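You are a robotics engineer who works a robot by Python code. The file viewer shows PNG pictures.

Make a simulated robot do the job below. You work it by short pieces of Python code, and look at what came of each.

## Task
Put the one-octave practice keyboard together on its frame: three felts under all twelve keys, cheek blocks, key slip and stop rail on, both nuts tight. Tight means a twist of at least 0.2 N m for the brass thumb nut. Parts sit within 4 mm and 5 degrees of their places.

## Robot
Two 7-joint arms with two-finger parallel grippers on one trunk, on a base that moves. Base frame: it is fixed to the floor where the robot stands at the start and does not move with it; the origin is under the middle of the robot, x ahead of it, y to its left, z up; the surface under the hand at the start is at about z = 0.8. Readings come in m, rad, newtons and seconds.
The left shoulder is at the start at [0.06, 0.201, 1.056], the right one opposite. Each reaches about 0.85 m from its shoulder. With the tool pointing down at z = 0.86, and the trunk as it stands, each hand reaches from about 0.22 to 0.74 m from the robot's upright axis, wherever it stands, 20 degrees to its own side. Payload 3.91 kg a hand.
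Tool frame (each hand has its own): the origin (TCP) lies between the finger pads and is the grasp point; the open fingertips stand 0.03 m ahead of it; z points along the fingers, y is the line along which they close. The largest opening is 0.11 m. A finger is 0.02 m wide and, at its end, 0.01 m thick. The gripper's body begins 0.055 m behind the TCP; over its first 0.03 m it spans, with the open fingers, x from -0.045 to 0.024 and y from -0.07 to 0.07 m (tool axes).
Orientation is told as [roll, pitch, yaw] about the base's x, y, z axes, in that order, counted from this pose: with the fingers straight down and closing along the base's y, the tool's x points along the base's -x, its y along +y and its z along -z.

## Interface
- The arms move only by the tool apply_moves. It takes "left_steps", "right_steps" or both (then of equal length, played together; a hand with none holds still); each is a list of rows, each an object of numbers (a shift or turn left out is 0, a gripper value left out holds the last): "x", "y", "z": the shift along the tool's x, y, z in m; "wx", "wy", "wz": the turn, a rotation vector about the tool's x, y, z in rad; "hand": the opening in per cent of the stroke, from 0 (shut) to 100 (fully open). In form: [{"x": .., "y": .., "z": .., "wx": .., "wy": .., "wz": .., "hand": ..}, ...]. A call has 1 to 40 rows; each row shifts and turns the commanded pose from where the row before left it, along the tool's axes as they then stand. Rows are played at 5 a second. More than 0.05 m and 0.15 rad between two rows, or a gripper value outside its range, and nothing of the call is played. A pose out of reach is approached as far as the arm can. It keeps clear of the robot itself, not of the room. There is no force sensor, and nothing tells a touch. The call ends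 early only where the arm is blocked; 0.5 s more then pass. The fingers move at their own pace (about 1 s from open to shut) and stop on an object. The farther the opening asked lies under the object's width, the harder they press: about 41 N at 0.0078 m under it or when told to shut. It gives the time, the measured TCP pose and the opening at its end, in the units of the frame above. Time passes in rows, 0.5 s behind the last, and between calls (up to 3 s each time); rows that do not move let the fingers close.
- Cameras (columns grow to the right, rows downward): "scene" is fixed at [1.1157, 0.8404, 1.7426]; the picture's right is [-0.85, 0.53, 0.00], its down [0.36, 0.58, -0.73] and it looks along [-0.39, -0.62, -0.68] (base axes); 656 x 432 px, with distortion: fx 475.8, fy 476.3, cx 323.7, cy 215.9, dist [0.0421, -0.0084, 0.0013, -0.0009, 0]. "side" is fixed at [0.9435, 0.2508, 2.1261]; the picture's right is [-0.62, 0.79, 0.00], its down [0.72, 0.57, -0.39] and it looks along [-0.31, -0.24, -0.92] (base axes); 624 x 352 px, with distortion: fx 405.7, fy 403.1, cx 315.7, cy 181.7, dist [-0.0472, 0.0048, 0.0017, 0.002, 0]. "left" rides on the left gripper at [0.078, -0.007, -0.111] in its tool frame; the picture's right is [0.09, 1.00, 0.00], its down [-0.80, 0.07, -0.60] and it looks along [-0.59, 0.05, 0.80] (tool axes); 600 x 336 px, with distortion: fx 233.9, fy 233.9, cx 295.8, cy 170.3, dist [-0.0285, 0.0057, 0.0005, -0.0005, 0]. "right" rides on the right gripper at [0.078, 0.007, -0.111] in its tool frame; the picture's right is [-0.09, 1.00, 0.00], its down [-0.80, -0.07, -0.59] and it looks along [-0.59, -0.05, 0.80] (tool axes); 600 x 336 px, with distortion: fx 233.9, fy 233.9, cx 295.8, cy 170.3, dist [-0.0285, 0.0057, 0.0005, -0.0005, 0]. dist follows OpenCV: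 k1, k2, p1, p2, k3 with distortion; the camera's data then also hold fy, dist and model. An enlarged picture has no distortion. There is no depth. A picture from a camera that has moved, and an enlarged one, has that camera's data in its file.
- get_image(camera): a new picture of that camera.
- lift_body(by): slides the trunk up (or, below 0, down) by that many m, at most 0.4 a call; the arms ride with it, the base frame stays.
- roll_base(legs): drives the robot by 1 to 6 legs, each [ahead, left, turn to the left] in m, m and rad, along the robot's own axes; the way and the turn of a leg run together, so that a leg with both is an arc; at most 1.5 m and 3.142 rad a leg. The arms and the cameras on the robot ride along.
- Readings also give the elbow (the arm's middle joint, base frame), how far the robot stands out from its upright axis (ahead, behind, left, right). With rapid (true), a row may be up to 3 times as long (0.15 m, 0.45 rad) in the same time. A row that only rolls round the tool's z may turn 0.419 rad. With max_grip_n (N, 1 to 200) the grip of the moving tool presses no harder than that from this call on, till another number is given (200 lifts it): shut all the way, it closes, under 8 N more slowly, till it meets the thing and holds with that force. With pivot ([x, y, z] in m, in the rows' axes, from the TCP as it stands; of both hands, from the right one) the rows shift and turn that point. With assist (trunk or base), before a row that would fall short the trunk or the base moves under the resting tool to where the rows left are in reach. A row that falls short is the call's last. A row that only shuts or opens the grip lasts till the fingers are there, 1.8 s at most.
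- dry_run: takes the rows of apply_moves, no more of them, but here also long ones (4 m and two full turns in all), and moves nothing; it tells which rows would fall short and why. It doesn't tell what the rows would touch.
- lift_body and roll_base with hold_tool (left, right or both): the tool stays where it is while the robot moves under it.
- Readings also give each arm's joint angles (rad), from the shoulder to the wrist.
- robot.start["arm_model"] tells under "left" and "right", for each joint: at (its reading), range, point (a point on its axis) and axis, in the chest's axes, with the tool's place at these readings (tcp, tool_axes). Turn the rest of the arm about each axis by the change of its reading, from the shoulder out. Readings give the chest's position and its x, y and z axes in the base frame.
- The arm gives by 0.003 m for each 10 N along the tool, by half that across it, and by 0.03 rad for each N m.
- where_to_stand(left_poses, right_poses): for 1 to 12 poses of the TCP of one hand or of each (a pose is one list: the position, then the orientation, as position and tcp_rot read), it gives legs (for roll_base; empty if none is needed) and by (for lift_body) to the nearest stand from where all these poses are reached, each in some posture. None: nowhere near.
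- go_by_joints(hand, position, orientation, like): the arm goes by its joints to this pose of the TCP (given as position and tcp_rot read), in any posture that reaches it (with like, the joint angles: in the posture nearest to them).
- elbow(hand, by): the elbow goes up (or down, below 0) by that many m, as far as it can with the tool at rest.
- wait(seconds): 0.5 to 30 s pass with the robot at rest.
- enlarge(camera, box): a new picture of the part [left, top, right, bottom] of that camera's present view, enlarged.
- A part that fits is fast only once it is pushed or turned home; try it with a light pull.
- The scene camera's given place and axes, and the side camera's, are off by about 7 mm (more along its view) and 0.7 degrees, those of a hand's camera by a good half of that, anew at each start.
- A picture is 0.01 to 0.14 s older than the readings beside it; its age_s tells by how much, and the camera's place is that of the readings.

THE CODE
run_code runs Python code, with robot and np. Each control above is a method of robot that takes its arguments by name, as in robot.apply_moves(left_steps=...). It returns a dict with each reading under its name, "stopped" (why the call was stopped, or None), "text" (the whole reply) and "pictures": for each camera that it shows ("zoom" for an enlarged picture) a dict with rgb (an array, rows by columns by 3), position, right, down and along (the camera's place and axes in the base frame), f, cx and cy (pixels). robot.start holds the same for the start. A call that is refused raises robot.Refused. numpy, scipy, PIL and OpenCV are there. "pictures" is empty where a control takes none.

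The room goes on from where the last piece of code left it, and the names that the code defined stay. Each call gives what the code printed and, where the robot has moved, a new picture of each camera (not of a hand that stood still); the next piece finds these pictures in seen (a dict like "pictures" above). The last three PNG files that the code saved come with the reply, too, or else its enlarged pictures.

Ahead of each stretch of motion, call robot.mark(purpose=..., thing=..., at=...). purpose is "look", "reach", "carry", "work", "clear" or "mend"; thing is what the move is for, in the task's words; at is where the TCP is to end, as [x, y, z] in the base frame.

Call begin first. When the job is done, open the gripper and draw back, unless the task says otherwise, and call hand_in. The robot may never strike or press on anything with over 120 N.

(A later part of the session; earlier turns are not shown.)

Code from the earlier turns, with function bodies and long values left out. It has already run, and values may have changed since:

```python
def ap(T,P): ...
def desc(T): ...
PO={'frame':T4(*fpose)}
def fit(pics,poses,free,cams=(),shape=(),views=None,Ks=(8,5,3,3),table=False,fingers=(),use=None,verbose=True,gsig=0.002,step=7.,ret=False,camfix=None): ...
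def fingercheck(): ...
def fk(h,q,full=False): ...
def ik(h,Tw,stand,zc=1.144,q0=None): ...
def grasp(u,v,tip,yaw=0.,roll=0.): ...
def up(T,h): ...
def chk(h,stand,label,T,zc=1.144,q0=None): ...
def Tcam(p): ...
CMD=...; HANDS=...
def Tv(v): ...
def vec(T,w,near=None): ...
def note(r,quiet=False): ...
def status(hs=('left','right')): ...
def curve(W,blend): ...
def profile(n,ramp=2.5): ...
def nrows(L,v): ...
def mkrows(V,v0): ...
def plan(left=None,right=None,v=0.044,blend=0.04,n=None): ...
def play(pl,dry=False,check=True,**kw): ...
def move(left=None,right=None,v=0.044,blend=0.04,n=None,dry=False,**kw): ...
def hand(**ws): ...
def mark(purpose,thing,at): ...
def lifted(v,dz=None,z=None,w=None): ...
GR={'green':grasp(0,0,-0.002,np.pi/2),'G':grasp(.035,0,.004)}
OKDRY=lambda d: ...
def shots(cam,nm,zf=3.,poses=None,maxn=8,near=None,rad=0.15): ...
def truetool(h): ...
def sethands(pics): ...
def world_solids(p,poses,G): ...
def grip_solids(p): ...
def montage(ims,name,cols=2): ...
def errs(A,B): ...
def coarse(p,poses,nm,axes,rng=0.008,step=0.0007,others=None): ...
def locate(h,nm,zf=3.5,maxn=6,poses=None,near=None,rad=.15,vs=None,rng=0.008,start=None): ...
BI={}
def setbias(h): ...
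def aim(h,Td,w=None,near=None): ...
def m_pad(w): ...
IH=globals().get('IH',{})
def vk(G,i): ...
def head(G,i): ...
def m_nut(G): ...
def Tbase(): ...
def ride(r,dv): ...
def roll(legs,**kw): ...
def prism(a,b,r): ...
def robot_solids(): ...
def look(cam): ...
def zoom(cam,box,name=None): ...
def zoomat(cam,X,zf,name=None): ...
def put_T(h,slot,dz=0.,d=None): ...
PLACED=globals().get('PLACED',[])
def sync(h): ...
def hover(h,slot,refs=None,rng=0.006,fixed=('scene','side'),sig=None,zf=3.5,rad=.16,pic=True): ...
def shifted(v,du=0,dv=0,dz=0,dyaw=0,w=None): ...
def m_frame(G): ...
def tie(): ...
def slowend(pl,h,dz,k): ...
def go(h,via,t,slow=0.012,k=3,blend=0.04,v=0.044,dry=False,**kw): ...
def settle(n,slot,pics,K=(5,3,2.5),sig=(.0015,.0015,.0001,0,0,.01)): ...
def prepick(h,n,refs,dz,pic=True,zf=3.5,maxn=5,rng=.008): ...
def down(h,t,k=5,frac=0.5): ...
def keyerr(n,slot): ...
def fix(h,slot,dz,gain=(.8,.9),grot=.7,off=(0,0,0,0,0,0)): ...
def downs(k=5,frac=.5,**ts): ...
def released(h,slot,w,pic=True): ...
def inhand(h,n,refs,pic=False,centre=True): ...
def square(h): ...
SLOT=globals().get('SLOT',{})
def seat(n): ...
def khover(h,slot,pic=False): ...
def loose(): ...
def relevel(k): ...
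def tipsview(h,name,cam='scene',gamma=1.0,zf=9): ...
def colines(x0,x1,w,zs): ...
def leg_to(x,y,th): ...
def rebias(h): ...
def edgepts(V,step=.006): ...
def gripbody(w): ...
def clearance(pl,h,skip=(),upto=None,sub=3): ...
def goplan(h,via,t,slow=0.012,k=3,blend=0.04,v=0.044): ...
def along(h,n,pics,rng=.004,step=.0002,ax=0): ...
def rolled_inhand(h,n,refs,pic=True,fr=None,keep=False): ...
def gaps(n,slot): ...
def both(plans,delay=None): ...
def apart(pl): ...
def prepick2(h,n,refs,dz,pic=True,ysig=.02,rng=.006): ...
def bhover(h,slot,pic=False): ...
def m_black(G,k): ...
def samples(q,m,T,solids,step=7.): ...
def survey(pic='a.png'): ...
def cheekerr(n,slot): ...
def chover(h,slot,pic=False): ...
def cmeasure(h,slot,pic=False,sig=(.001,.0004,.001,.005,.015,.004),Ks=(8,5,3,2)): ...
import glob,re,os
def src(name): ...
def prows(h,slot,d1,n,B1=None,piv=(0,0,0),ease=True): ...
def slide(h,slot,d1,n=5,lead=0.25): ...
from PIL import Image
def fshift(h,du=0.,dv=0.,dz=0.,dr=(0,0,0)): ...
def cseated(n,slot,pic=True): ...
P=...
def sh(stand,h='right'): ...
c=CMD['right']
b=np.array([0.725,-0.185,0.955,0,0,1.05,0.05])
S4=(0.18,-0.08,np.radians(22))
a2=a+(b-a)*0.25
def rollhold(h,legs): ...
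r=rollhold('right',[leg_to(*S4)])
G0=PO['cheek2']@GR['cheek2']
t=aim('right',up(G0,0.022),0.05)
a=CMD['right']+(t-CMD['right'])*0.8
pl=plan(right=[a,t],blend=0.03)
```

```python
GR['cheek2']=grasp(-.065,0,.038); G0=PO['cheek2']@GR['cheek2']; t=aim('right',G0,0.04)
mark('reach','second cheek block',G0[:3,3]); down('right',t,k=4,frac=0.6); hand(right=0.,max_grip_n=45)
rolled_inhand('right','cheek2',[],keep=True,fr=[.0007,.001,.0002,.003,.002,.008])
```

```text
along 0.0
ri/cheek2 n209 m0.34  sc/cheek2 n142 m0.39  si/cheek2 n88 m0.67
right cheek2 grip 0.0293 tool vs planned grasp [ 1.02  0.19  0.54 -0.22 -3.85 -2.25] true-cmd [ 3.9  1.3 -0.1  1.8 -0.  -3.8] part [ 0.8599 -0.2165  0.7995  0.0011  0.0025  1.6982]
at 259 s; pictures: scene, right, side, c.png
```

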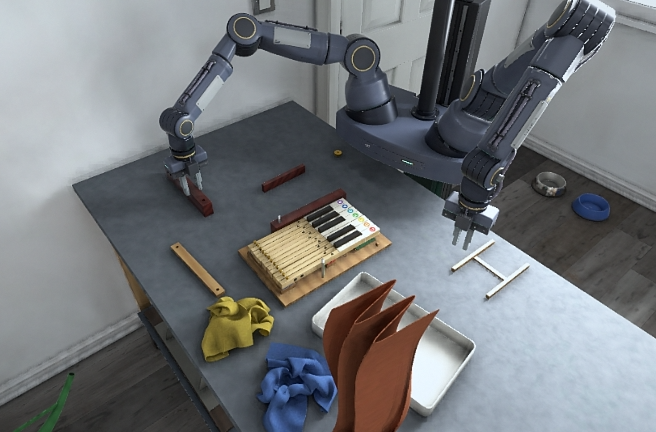

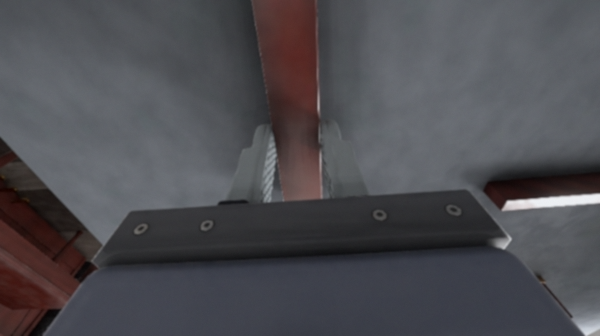

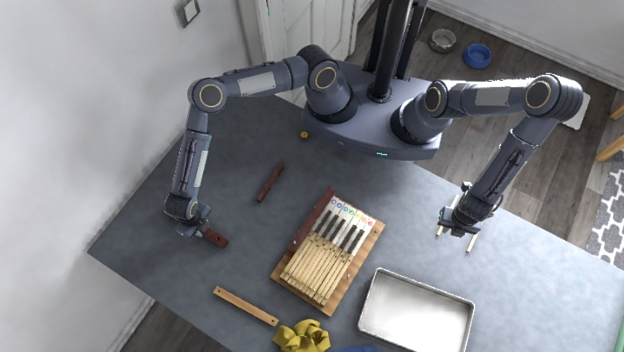

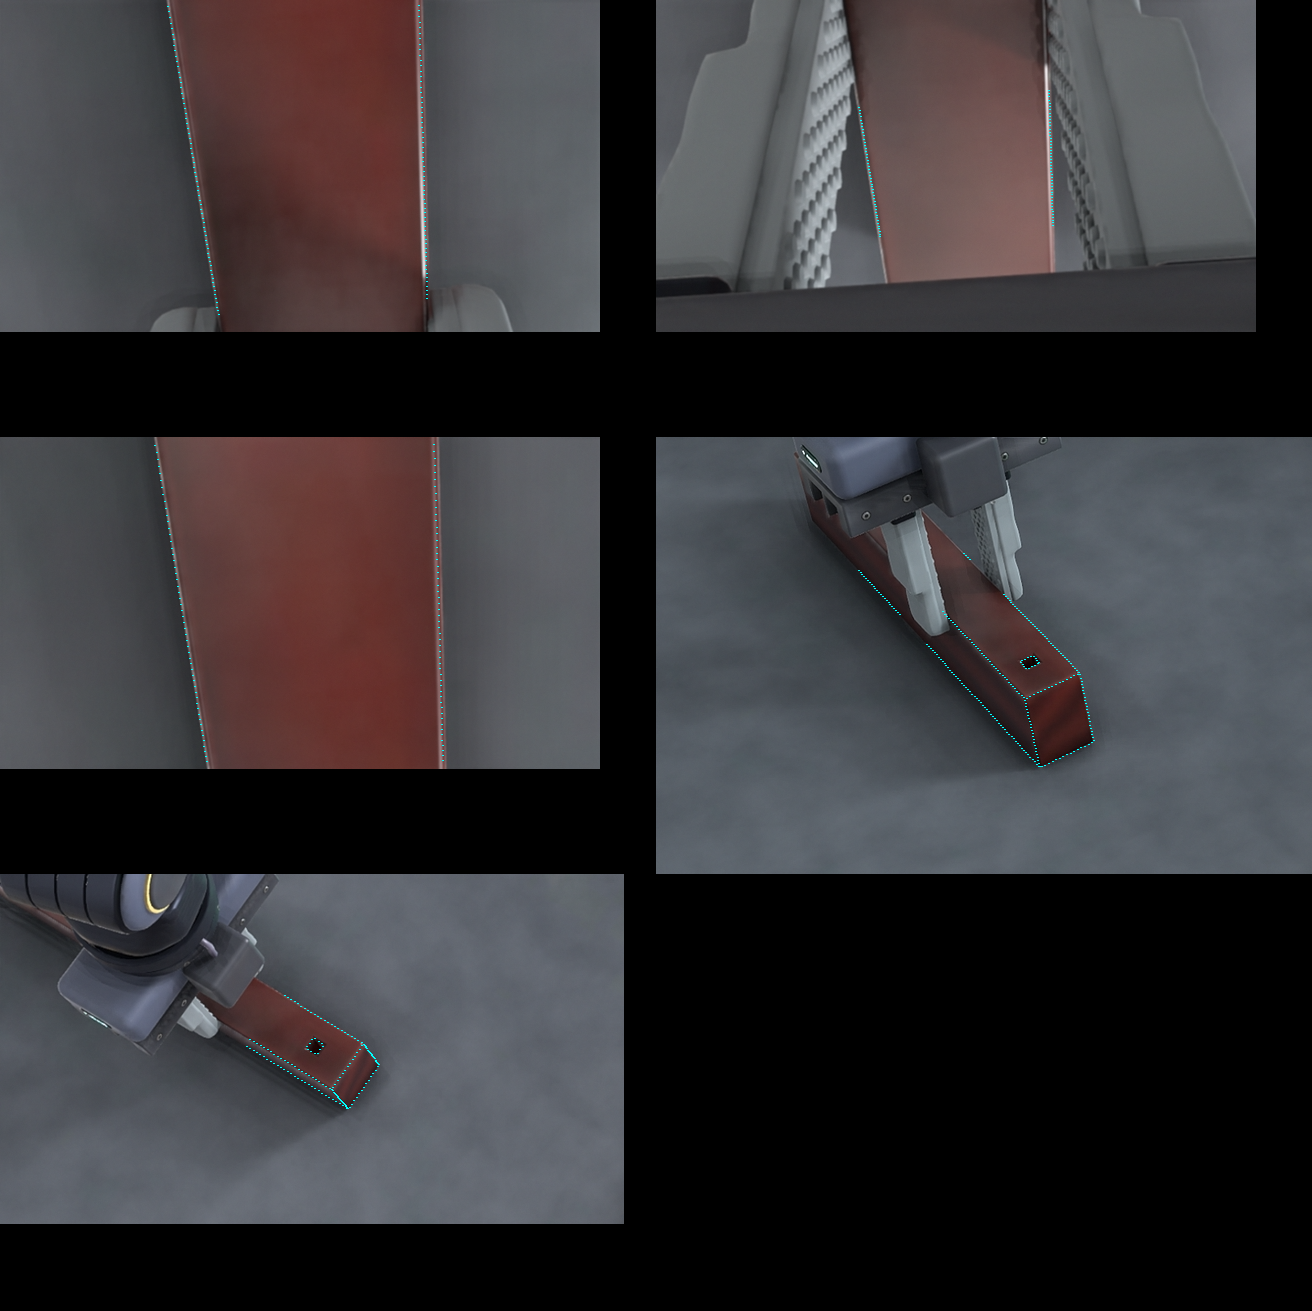

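```python
square('right'); BI['right']=np.array([1.5,2,0,0,2,3])*1e-3
c=CMD['right']; t=aim('right',put_T('right','cheekL',0.076,[-.0003,0,0,0,0,0]))
a=lifted(c,0.05); m1=c+(t-c)*0.22; m1[2]=0.975; m2=c+(t-c)*0.85; m2[2]=0.98
pl=goplan('right',[a,m1,m2],t,slow=0.008,k=2,blend=0.035); print(np.round(pl['right'],3)); play(pl,dry=True); clearance(pl,'right')
apart({'right':pl['right'],'left':np.repeat(CMD['left'][None],len(pl['right']),0)})
```

```text
[[ 0.864 -0.283  0.881 -0.    -0.001  1.704  0.   ]
 [ 0.862 -0.278  0.909 -0.    -0.001  1.685  0.   ]
 [ 0.848 -0.25   0.936 -0.    -0.002  1.59   0.   ]
 [ 0.831 -0.217  0.955 -0.    -0.002  1.475  0.   ]
 [ 0.815 -0.183  0.97  -0.    -0.002  1.356  0.   ]
 [ 0.796 -0.146  0.976 -0.    -0.003  1.229  0.   ]
 [ 0.778 -0.109  0.976 -0.    -0.003  1.101  0.   ]
 [ 0.76  -0.072  0.977 -0.    -0.003  0.973  0.   ]
 [ 0.741 -0.035  0.977 -0.    -0.004  0.844  0.   ]
 [ 0.723  0.001  0.978 -0.    -0.004  0.716  0.   ]
 [ 0.705  0.038  0.979 -0.    -0.004  0.588  0.   ]
 [ 0.686  0.075  0.979 -0.    -0.005  0.46   0.   ]
 [ 0.668  0.112  0.978 -0.    -0.005  0.331  0.   ]
 [ 0.65   0.149  0.97  -0.    -0.006  0.205  0.   ]
 [ 0.638  0.172  0.964 -0.    -0.006  0.125  0.   ]
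 [ 0.634  0.181  0.962 -0.    -0.006  0.094  0.   ]
 [ 0.634  0.181  0.958 -0.    -0.006  0.094  0.   ]
 [ 0.634  0.181  0.954 -0.    -0.006  0.094  0.   ]]
18 rows; every row is in reach
18 rows; gaps: part-table -0.1 @0.0; part-frame 9.8 @18.0; part-k1 25.1 @18.0
hands apart, least 0.107 at row 15
at 259 s; pictures: scene, side
```

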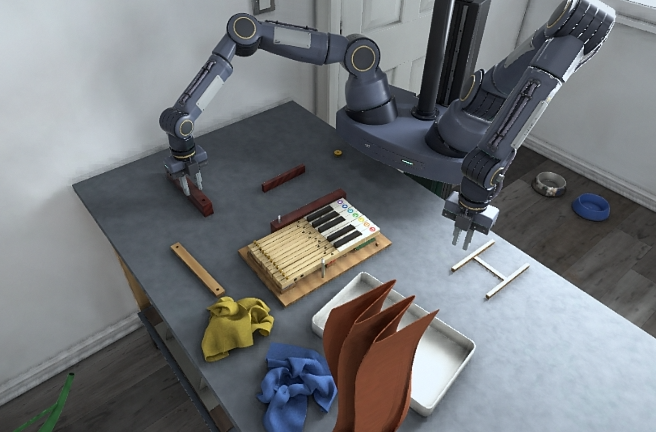

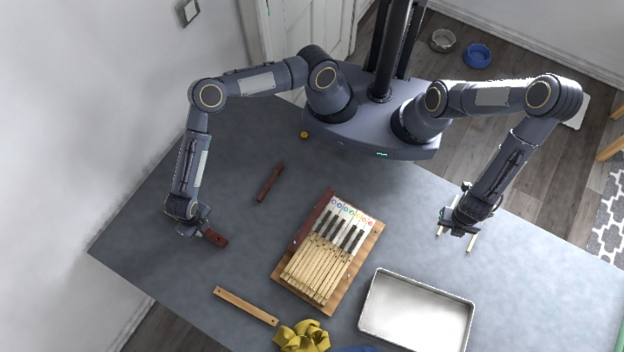

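```python
mark('carry','second cheek block',put_T('right','cheekL')[:3,3]); play(pl)
e,f=cmeasure('right','cheekL',pic=True,sig=(.002,.0006,.002,.005,.03,.005),Ks=(12,8,5,3,2)); print(HANDS['right'][1])
```

```text
from grip [ 1.63  0.26 76.08 -8.79 -3.05 -3.2 ]
sc/cheek2 n492 m0.34  si/cheek2 n86 m0.36
slip in grip [-1.66  0.29  1.4   6.79 -1.87  0.55]
true-cmd [ 3.1  3.2 -0.1 -8.8 -1.  -0.2] tool in part [-0.0642  0.0004  0.0662 -3.1348  0.002  -3.1399]
cheek2 hole bottom [-0.03  0.57 77.48] hole top [-0.25  0.66] front peg [-0.03  1.06 76.55] rot [-2.01 -4.93 -2.63]
0.0293
at 264 s; pictures: scene, right, side, a.png
```

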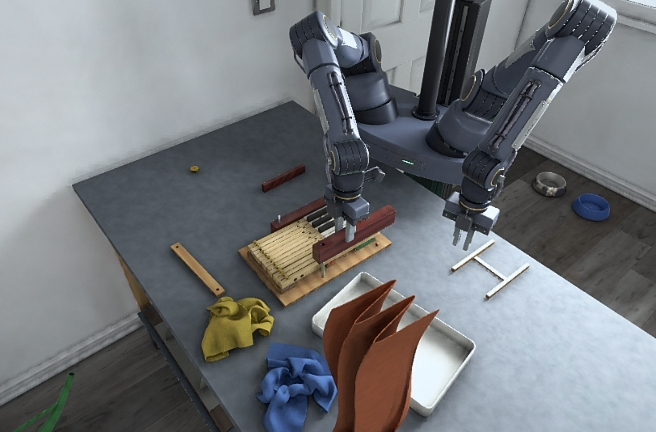

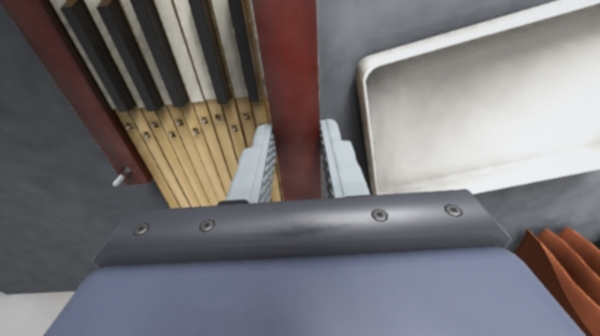

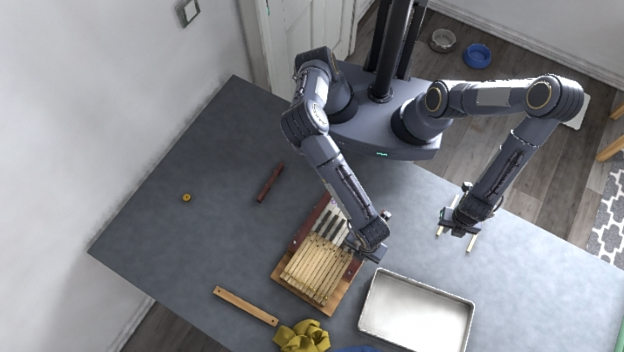

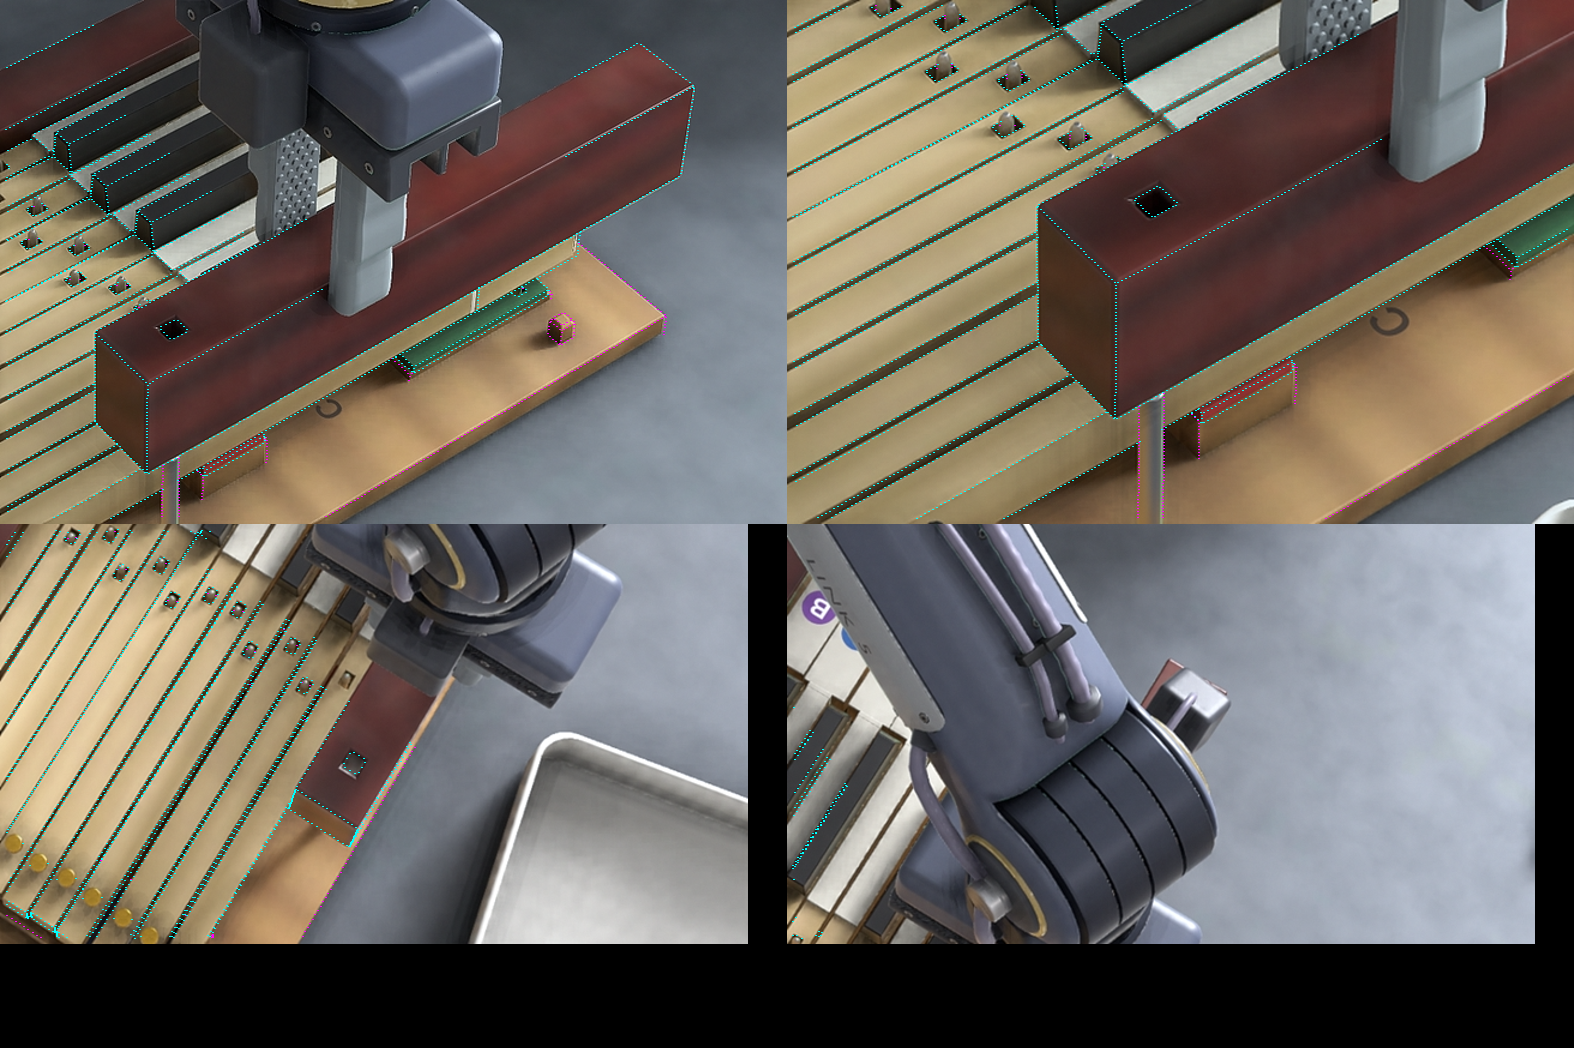

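```python
t=fshift('right',-0.2,-0.5,-15,(1,3,1.5)); mark('carry','second cheek block',put_T('right','cheekL')[:3,3]); down('right',t,k=5,frac=0.35)
e,f=cmeasure('right','cheekL',pic=False,sig=(.001,.0006,.001,.005,.02,.004),Ks=(10,6,4,3,2)); print(HANDS['right'][1])
Image.new('RGB',(8,8)).save('a.png')
```

```text
from grip [-1.1   0.48 62.06  0.76 -0.68 -1.65]
sc/cheek2 n494 m0.44  si/cheek2 n85 m0.53
slip in grip [ 0.07  0.13  0.06  1.2   1.04 -0.17]
true-cmd [ 2.5  3.3 -0.3 -7.   0.2 -0.7] tool in part [-0.0644  0.0003  0.0661 -3.1336  0.003  -3.1397]
cheek2 hole bottom [-1.03  0.61 62.12] hole top [-1.02  0.52] front peg [-1.03  0.95 62.18] rot [ 1.96  0.35 -1.82]
0.0293
at 265 s; pictures: scene, right, side, a.png
```

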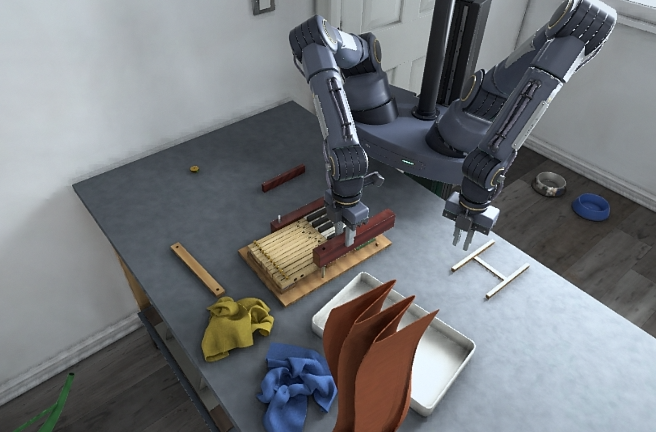

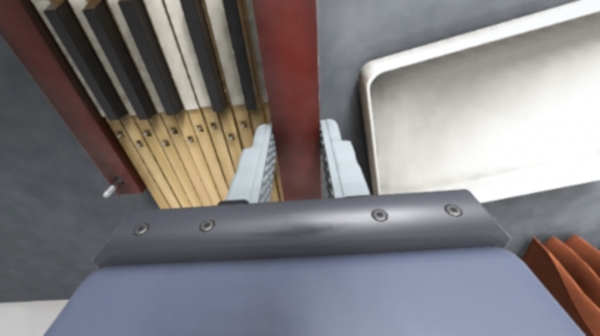

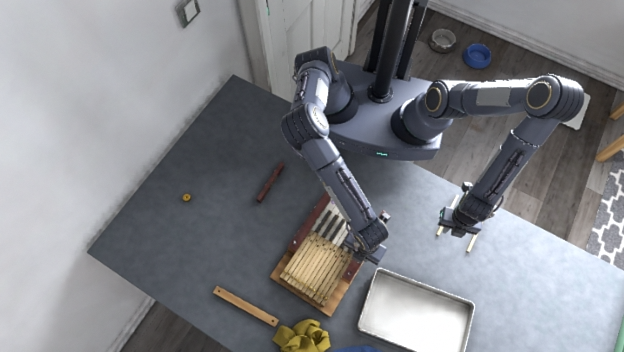

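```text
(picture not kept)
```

```python
t=fshift('right',0.7,-0.5,-1.6); move(right=[t],n=2)
e,f=cmeasure('right','cheekL',pic=False,sig=(.001,.0006,.001,.005,.02,.004),Ks=(10,6,4,3,2))
if -0.9<e[0]<0.25 and abs(e[1])<0.55:
    t=fshift('right',(-0.3-e[0])*.5,-e[1]*.5,-7); move(right=[t],n=3)
    e,f=cmeasure('right','cheekL',pic=False,sig=(.001,.0006,.002,.005,.03,.004),Ks=(12,8,5,3,2))
Image.new('RGB',(8,8)).save('a.png')
```

```text
from grip [-1.07 -0.48 59.85  3.37  0.02 -2.47]
sc/cheek2 n495 m0.44  si/cheek2 n84 m0.52
slip in grip [-0.03  0.06 -0.03  0.86 -0.41  0.27]
true-cmd [ 1.8  2.6 -1.  -5.6 -0.1 -1.3] tool in part [-0.0643  0.0003  0.0661 -3.1327  0.0026 -3.14  ]
cheek2 hole bottom [-1.1  -0.42 59.82] hole top [-1.12 -0.61] front peg [-1.1  -0.01 59.75] rot [ 4.23 -0.39 -2.2 ]
at 266 s; pictures: scene, side, a.png
```

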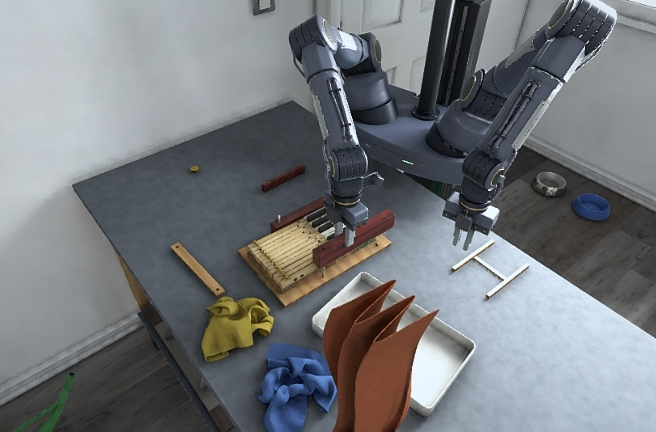

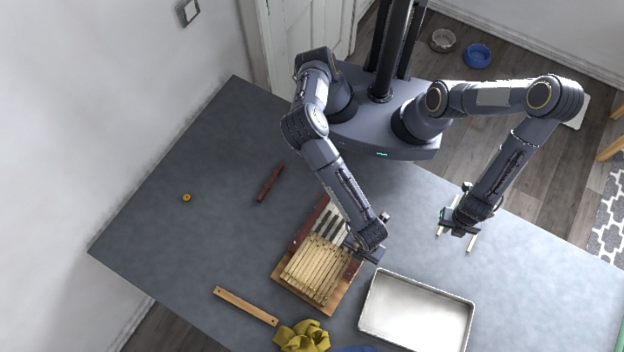

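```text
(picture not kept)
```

```python
a=fshift('right',0.8,0.25,0); t=fshift('right',0.8,0.25,-4.5)
play({'right':np.array([a,a,a+(t-a)*.5,t])})
e,f=cmeasure('right','cheekL',pic=False,sig=(.001,.0006,.002,.005,.03,.004),Ks=(12,8,5,3,2))
Image.new('RGB',(8,8)).save('a.png')
```

```text
from grip [-0.67 -0.43 55.23  6.38 -0.54 -0.43]
sc/cheek2 n482 m0.45  si/cheek2 n83 m0.42
slip in grip [ 0.07  0.08 -0.02 -0.45 -0.22  0.63]
true-cmd [ 1.5  2.1 -1.1 -3.5 -0.3  0.4] tool in part [-0.0644  0.0003  0.0661 -3.1332  0.0024 -3.1406]
cheek2 hole bottom [-0.61 -0.35 55.21] hole top [-0.64 -0.62] front peg [-0.61 -0.39 55.07] rot [ 5.93 -0.76  0.2 ]
at 267 s; pictures: scene, right, side, a.png
```

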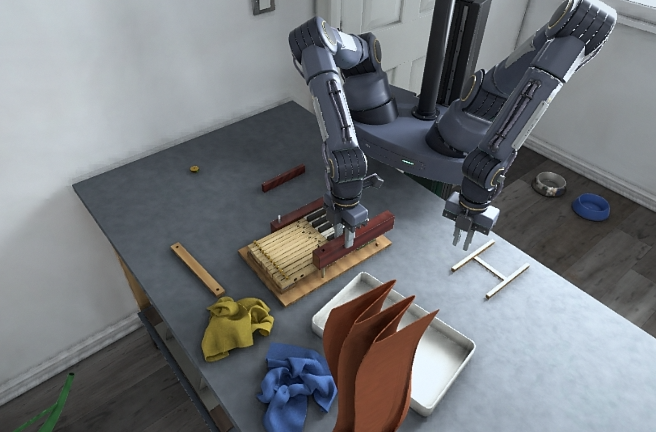

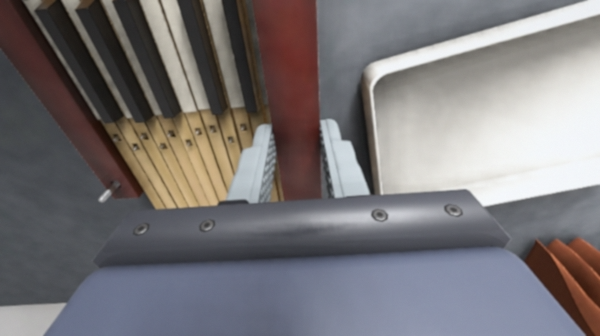

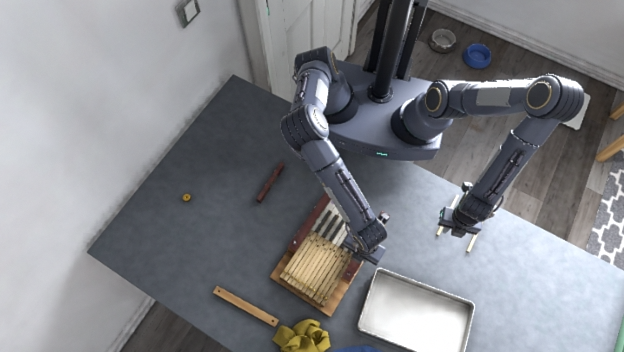

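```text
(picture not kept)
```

```python
t=fshift('right',0.2,0.5,-22,(-3,0,0)); move(right=[t],n=5)
e,f=cmeasure('right','cheekL',pic=False,sig=(.001,.0006,.002,.005,.03,.004),Ks=(12,8,5,3,2))
if abs(e[4])<12 and abs(e[2]-33.2)<2:
    t=fshift('right',(-0.3-e[0])*.7,-(e[1]*.65+f[1]*.35)*.7,-(e[2]-13.),(-e[3]*.5,-e[4]*.5,-e[5]*.5)); clearance(plan(right=[t],n=3),'right'); move(right=[t],n=5)
    e,f=cmeasure('right','cheekL',pic=True,sig=(.001,.0006,.002,.005,.03,.004),Ks=(12,8,5,3,2))
```

```text
from grip [ 0.06 -0.37 34.35  4.98  0.17 -2.44]
sc/cheek2 n470 m0.35  si/cheek2 n80 m0.66
slip in grip [-0.16 -0.12 -0.3  -2.91 -1.04  0.83]
true-cmd [ 2.   1.8  0.1 -1.4  0.6 -2.2] tool in part [-0.0641  0.0003  0.0665 -3.1361  0.0013 -3.1414]
cheek2 hole bottom [-0.1  -0.48 34.04] hole top [-0.14 -0.57] front peg [-0.1  -0.18 33.88] rot [ 2.07 -0.87 -1.61]
3 rows; gaps: part-red 0.7 @2.0; part-C 1.1 @0.0; part-frame 1.7 @2.3; part-green 4.9 @3.0; hand-k1 7.9 @3.0; hand-frame 8.6 @3.0; hand-C 11.6 @3.0; part-k1 15.1 @1.3; hand-D 19.6 @1.7; part-table 24.1 @3.0; part-D 24.8 @0.0
from grip [-0.66  0.61 12.73  2.27 -3.76 -1.34]
sc/cheek2 n468 m0.33  si/cheek2 n82 m0.35
slip in grip [ 0.14 -0.19 -0.3  -2.81  0.68 -1.55]
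true-cmd [ 1.4  2.6 -0.3 -0.2 -2.7 -2.7] tool in part [-0.0643  0.0002  0.0668 -3.1389  0.002  -3.1399]
cheek2 hole bottom [-0.52  0.42 12.43] hole top [-0.66  0.44] front peg [-0.52  0.96 11.85] rot [-0.54 -3.08 -2.9 ]
at 270 s; pictures: scene, right, side, a.png
```

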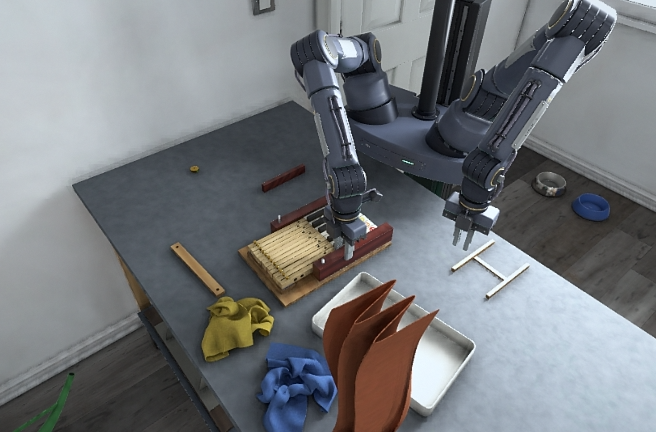

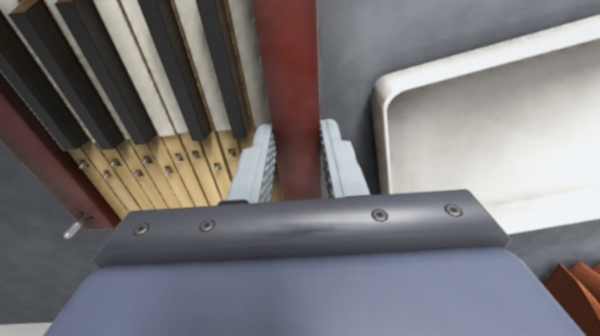

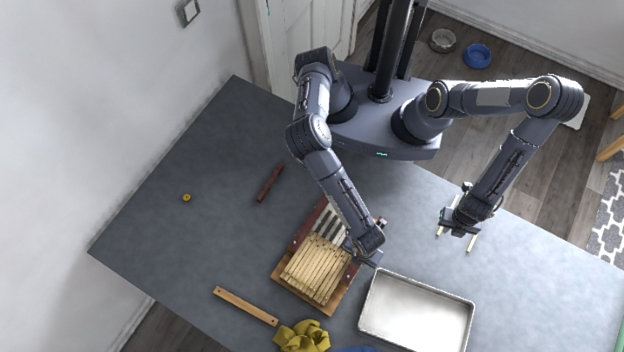

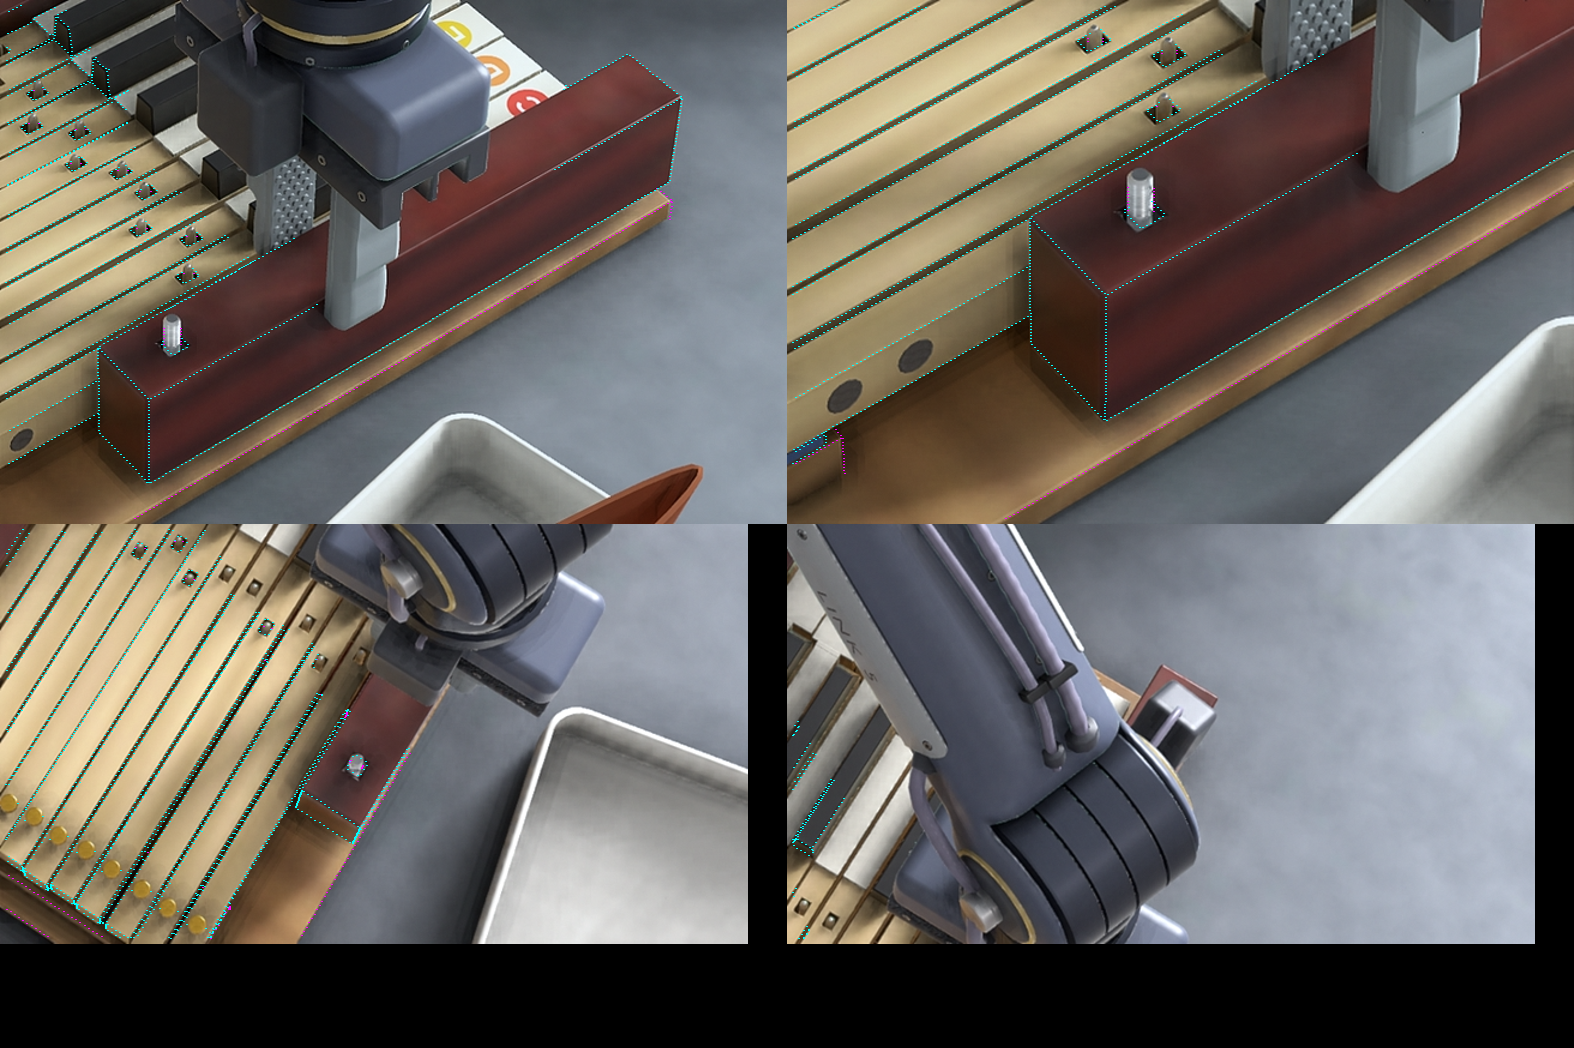

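```python
t=fshift('right',0.1,-0.4,-10.7,(0,2,3)); down('right',t,k=5,frac=0.15)
e,f=cmeasure('right','cheekL',pic=False,sig=(.001,.0006,.002,.005,.03,.004),Ks=(12,8,5,3,2))
Image.new('RGB',(8,8)).save('a.png')
```

```text
from grip [ 0.07  0.32  2.52 -1.43 -1.56  1.94]
sc/cheek2 n461 m0.36  si/cheek2 n78 m0.45
slip in grip [-0.31 -0.41 -1.34 -0.79  5.94 -0.65]
true-cmd [ 2.   2.7  0.6 -1.1 -3.2 -0.9] tool in part [-0.0644  0.0005  0.0677 -3.1397  0.008  -3.1392]
cheek2 hole bottom [-0.23 -0.1   1.18] hole top [-0.03  0.  ] front peg [-0.23 -0.34  2.  ] rot [-2.23  4.37  1.29]
at 271 s; pictures: scene, right, side, a.png
```

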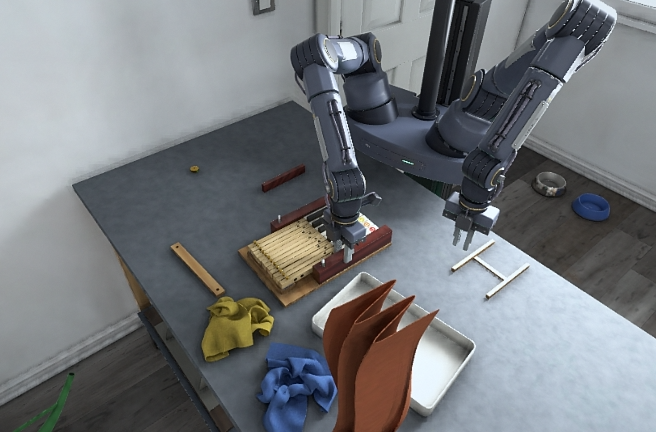

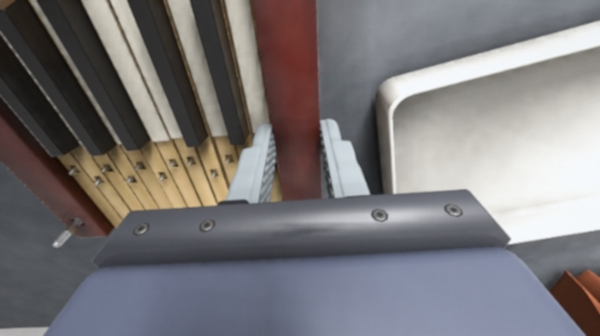

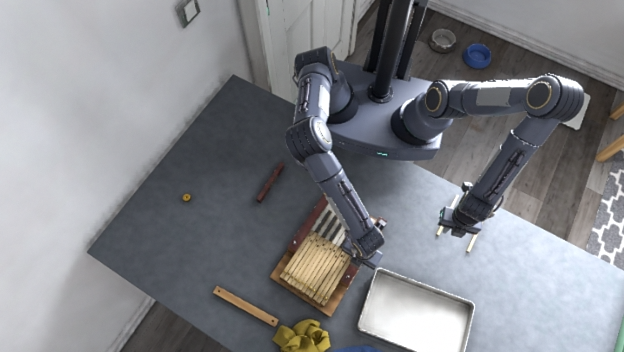

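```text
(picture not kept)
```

```python
mark('clear','second cheek block',CMD['right']); hand(right=0.034); IH.pop('right')
cseated('cheek2','cheekL',pic=False); PLACED.append('cheek2'); SLOT['cheek2']='cheekL'
S=PO['frame']@seat('cheekL')
A=[zoomat('scene',ap(S,[-.19,0.015,.01]),12),zoomat('scene',ap(S,[0,0.015,.01]),12),zoomat('left',ap(S,[-.19,0.015,.01]),5),zoomat('left',ap(S,[-.05,0.015,.01]),5)]
montage([Image.fromarray(p['rgb']).resize((int(p['rgb'].shape[1]*1.2),int(p['rgb'].shape[0]*1.2)),Image.BICUBIC) for p in A],'a.png')
```

```text
sc/cheek2 n469 m0.37  si/cheek2 n80 m0.41
cheek2 hole bottom [-0.24 -0.18  1.05] hole top [-0.23 -0.14] front peg [-0.24 -0.38  1.07] rot [-0.97  0.12  1.04]
at 272 s; pictures: scene, right, side, a.png
```

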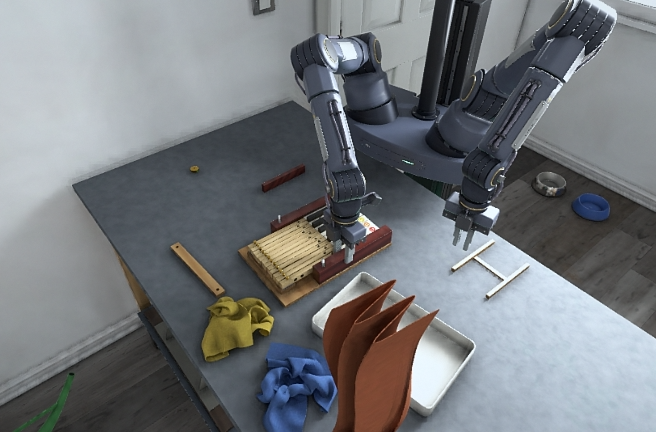

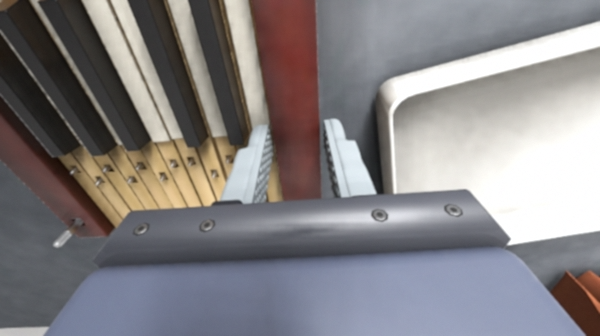

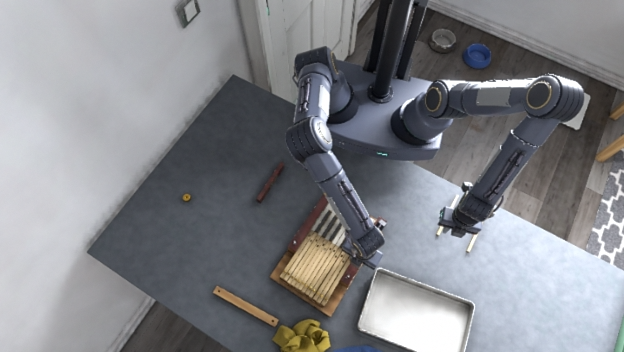

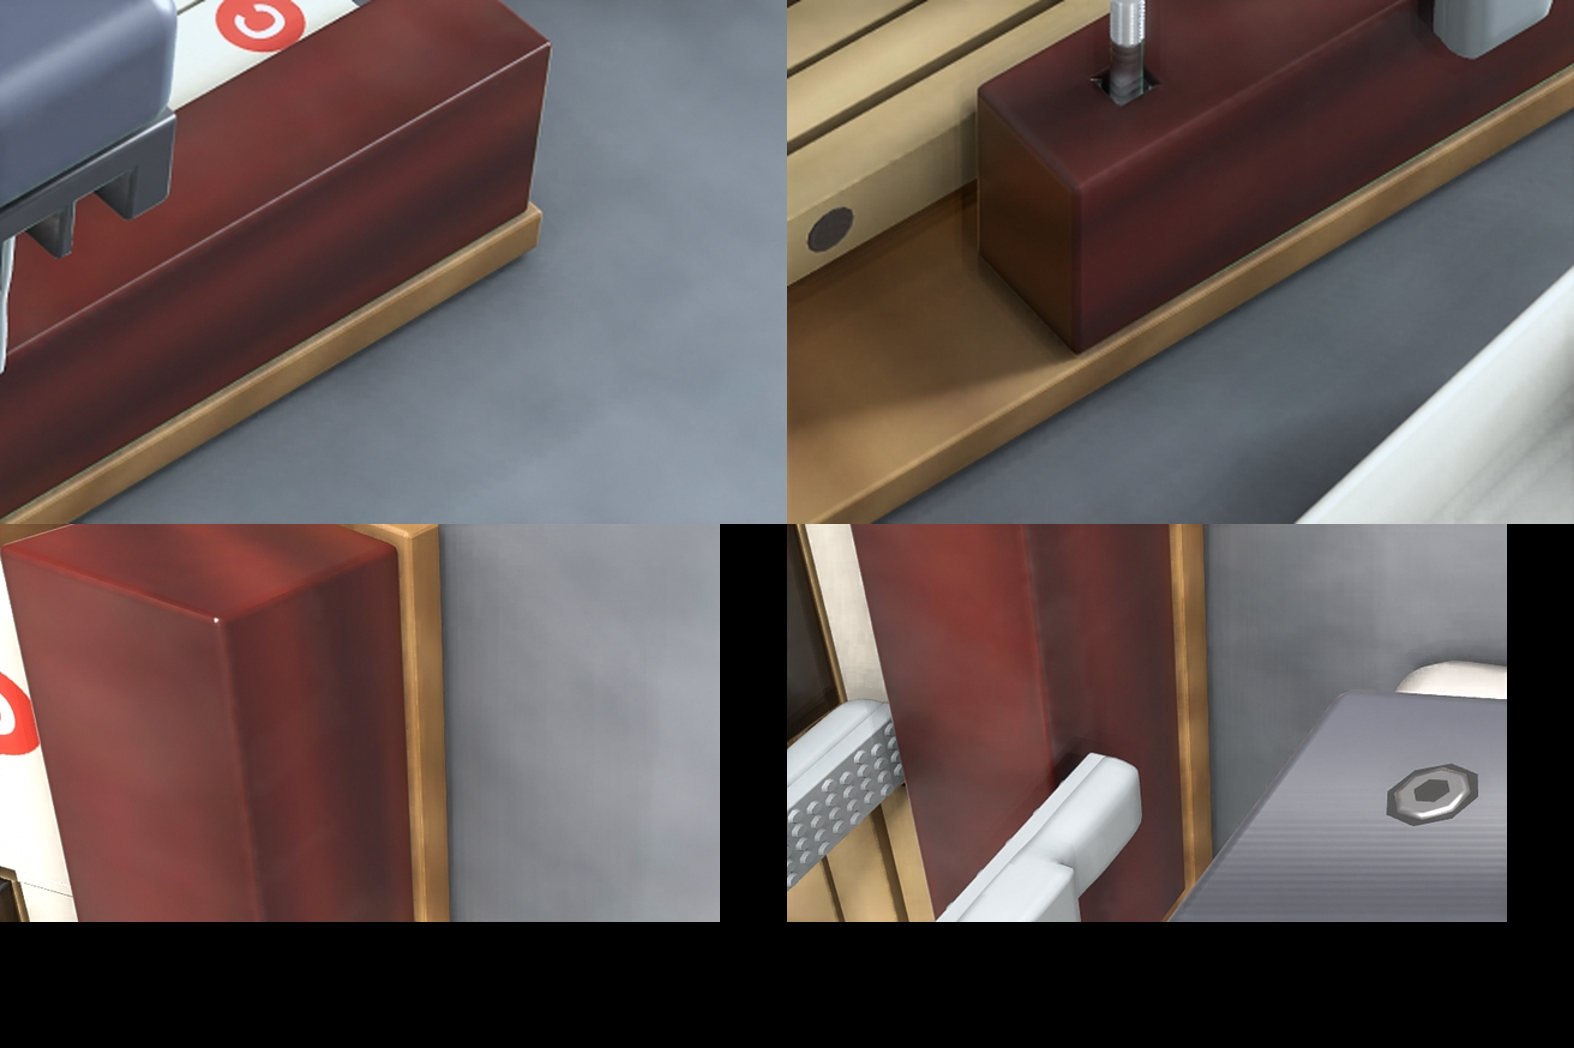

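```python
Tf=shots('scene',['slip'],6,maxn=2)+shots('side',['slip'],6,maxn=2); fit(Tf,PO,{'slip':[.002,.002,0,0,0,.02]},Ks=(6,4,3,2),use=['slip']); print(desc(PO['slip']))
GR['slip']=grasp(0,0,.0225,np.pi/2); G0=PO['slip']@GR['slip']
BI['right']=np.array([2.5,2,0,0,0,0])*1e-3
c=CMD['right']; t=aim('right',up(G0,0.02),0.034); a=lifted(c,0.04); m1=c+(t-c)*0.15; m1[2]=0.93; m2=c+(t-c)*0.8; m2[2]=0.925
pl=plan(right=[a,m1,m2,t],blend=0.02); print(np.round(pl['right'],3)); play(pl,dry=True); clearance(pl,'right')
```

```text
sc/slip n167 m0.21  si/slip n140 m0.20
[ 0.5929 -0.2227  0.7994  0.      0.     -1.4166]
[[ 0.636  0.18   0.893 -0.003 -0.     0.1    0.034]
 [ 0.634  0.17   0.919 -0.003 -0.     0.101  0.034]
 [ 0.63   0.13   0.928 -0.003 -0.     0.107  0.034]
 [ 0.625  0.088  0.929 -0.002 -0.     0.112  0.034]
 [ 0.621  0.047  0.929 -0.002 -0.     0.118  0.034]
 [ 0.616  0.005  0.928 -0.002 -0.     0.123  0.034]
 [ 0.611 -0.036  0.927 -0.001 -0.     0.129  0.034]
 [ 0.607 -0.078  0.926 -0.001 -0.     0.134  0.034]
 [ 0.602 -0.12   0.925 -0.001 -0.     0.14   0.034]
 [ 0.598 -0.159  0.915 -0.    -0.     0.145  0.034]
 [ 0.594 -0.194  0.892 -0.    -0.     0.15   0.034]
 [ 0.591 -0.216  0.877 -0.    -0.     0.153  0.034]
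 [ 0.59  -0.225  0.872  0.     0.     0.154  0.034]]
13 rows; every row is in reach
13 rows; gaps: hand-C 0.7 @0.0; hand-cheek2 2.1 @0.7; hand-k1 3.6 @0.0; hand-frame 4.9 @0.0; hand-slip 15.4 @13.0; hand-D 17.1 @1.0; hand-red 20.9 @0.0; hand-k2 25.5 @0.3
at 272 s; pictures: scene, side, 2439_zoom.png, 2440_zoom.png
```

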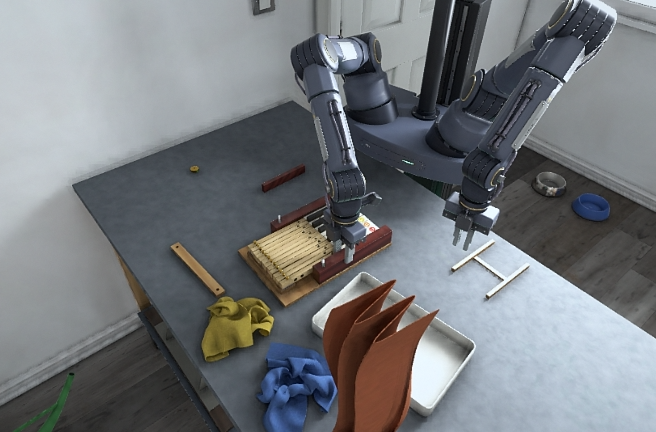

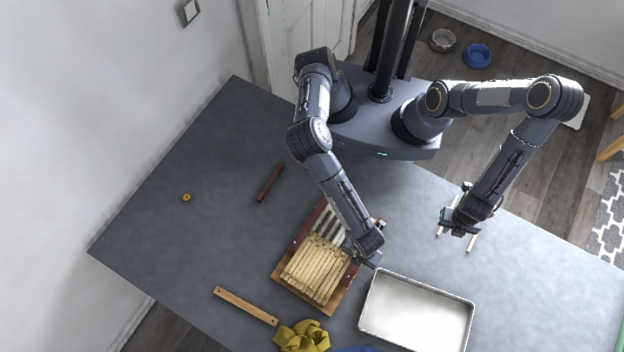

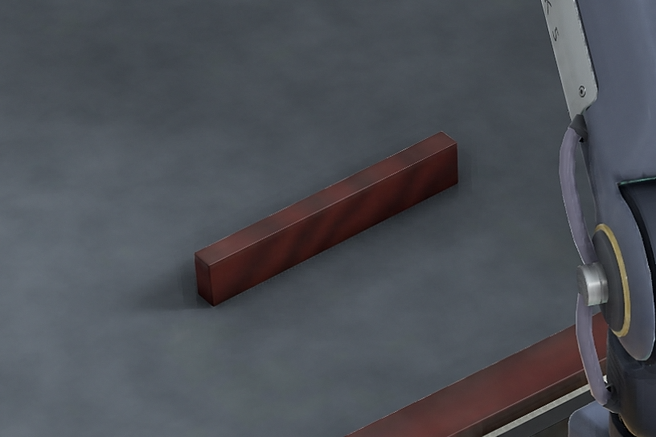

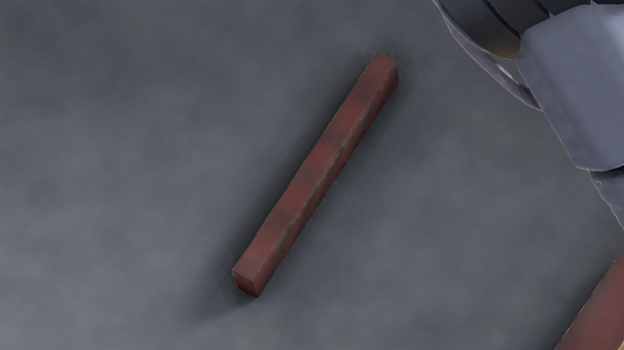

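```python
fl=sorted(glob.glob('**/*_right.png',recursive=True),key=os.path.getmtime); print(len(fl),fl[-30:])
```

```text
219 ['pics/235_right.png', 'pics/1895_right.png', 'pics/1803_right.png', 'pics/872_right.png', 'pics/1842_right.png', 'pics/1156_right.png', 'pics/712_right.png', 'pics/2071_right.png', 'pics/1153_right.png', 'pics/499_right.png', 'pics/1285_right.png', 'pics/617_right.png', 'pics/571_right.png', 'pics/989_right.png', 'pics/2135_right.png', 'pics/1044_right.png', 'pics/468_right.png', 'pics/2438_right.png', 'pics/601_right.png', 'pics/2146_right.png', 'pics/692_right.png', 'pics/2285_right.png', 'pics/1186_right.png', 'pics/1511_right.png', 'pics/1762_right.png', 'pics/1402_right.png', 'pics/1208_right.png', 'pics/1801_right.png', 'pics/2266_right.png', 'pics/835_right.png']
at 272 s; pictures: none, as the robot has not moved
```

```python
fl=sorted(fl,key=lambda s:int(re.findall(r'\d+',s)[0])); sel=[f for f in fl if 2270<int(re.findall(r'\d+',f)[0])<2345]; print(sel)
ims=[Image.open(f).crop((450,140,600,224)).resize((750,420),Image.BICUBIC) for f in sel[-4:]]
montage(ims,'a.png')
```

```text
['pics/2277_right.png', 'pics/2285_right.png', 'pics/2287_right.png', 'pics/2297_right.png', 'pics/2305_right.png', 'pics/2309_right.png', 'pics/2318_right.png', 'pics/2326_right.png', 'pics/2328_right.png', 'pics/2331_right.png', 'pics/2342_right.png']
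at 272 s; pictures: a.png
```

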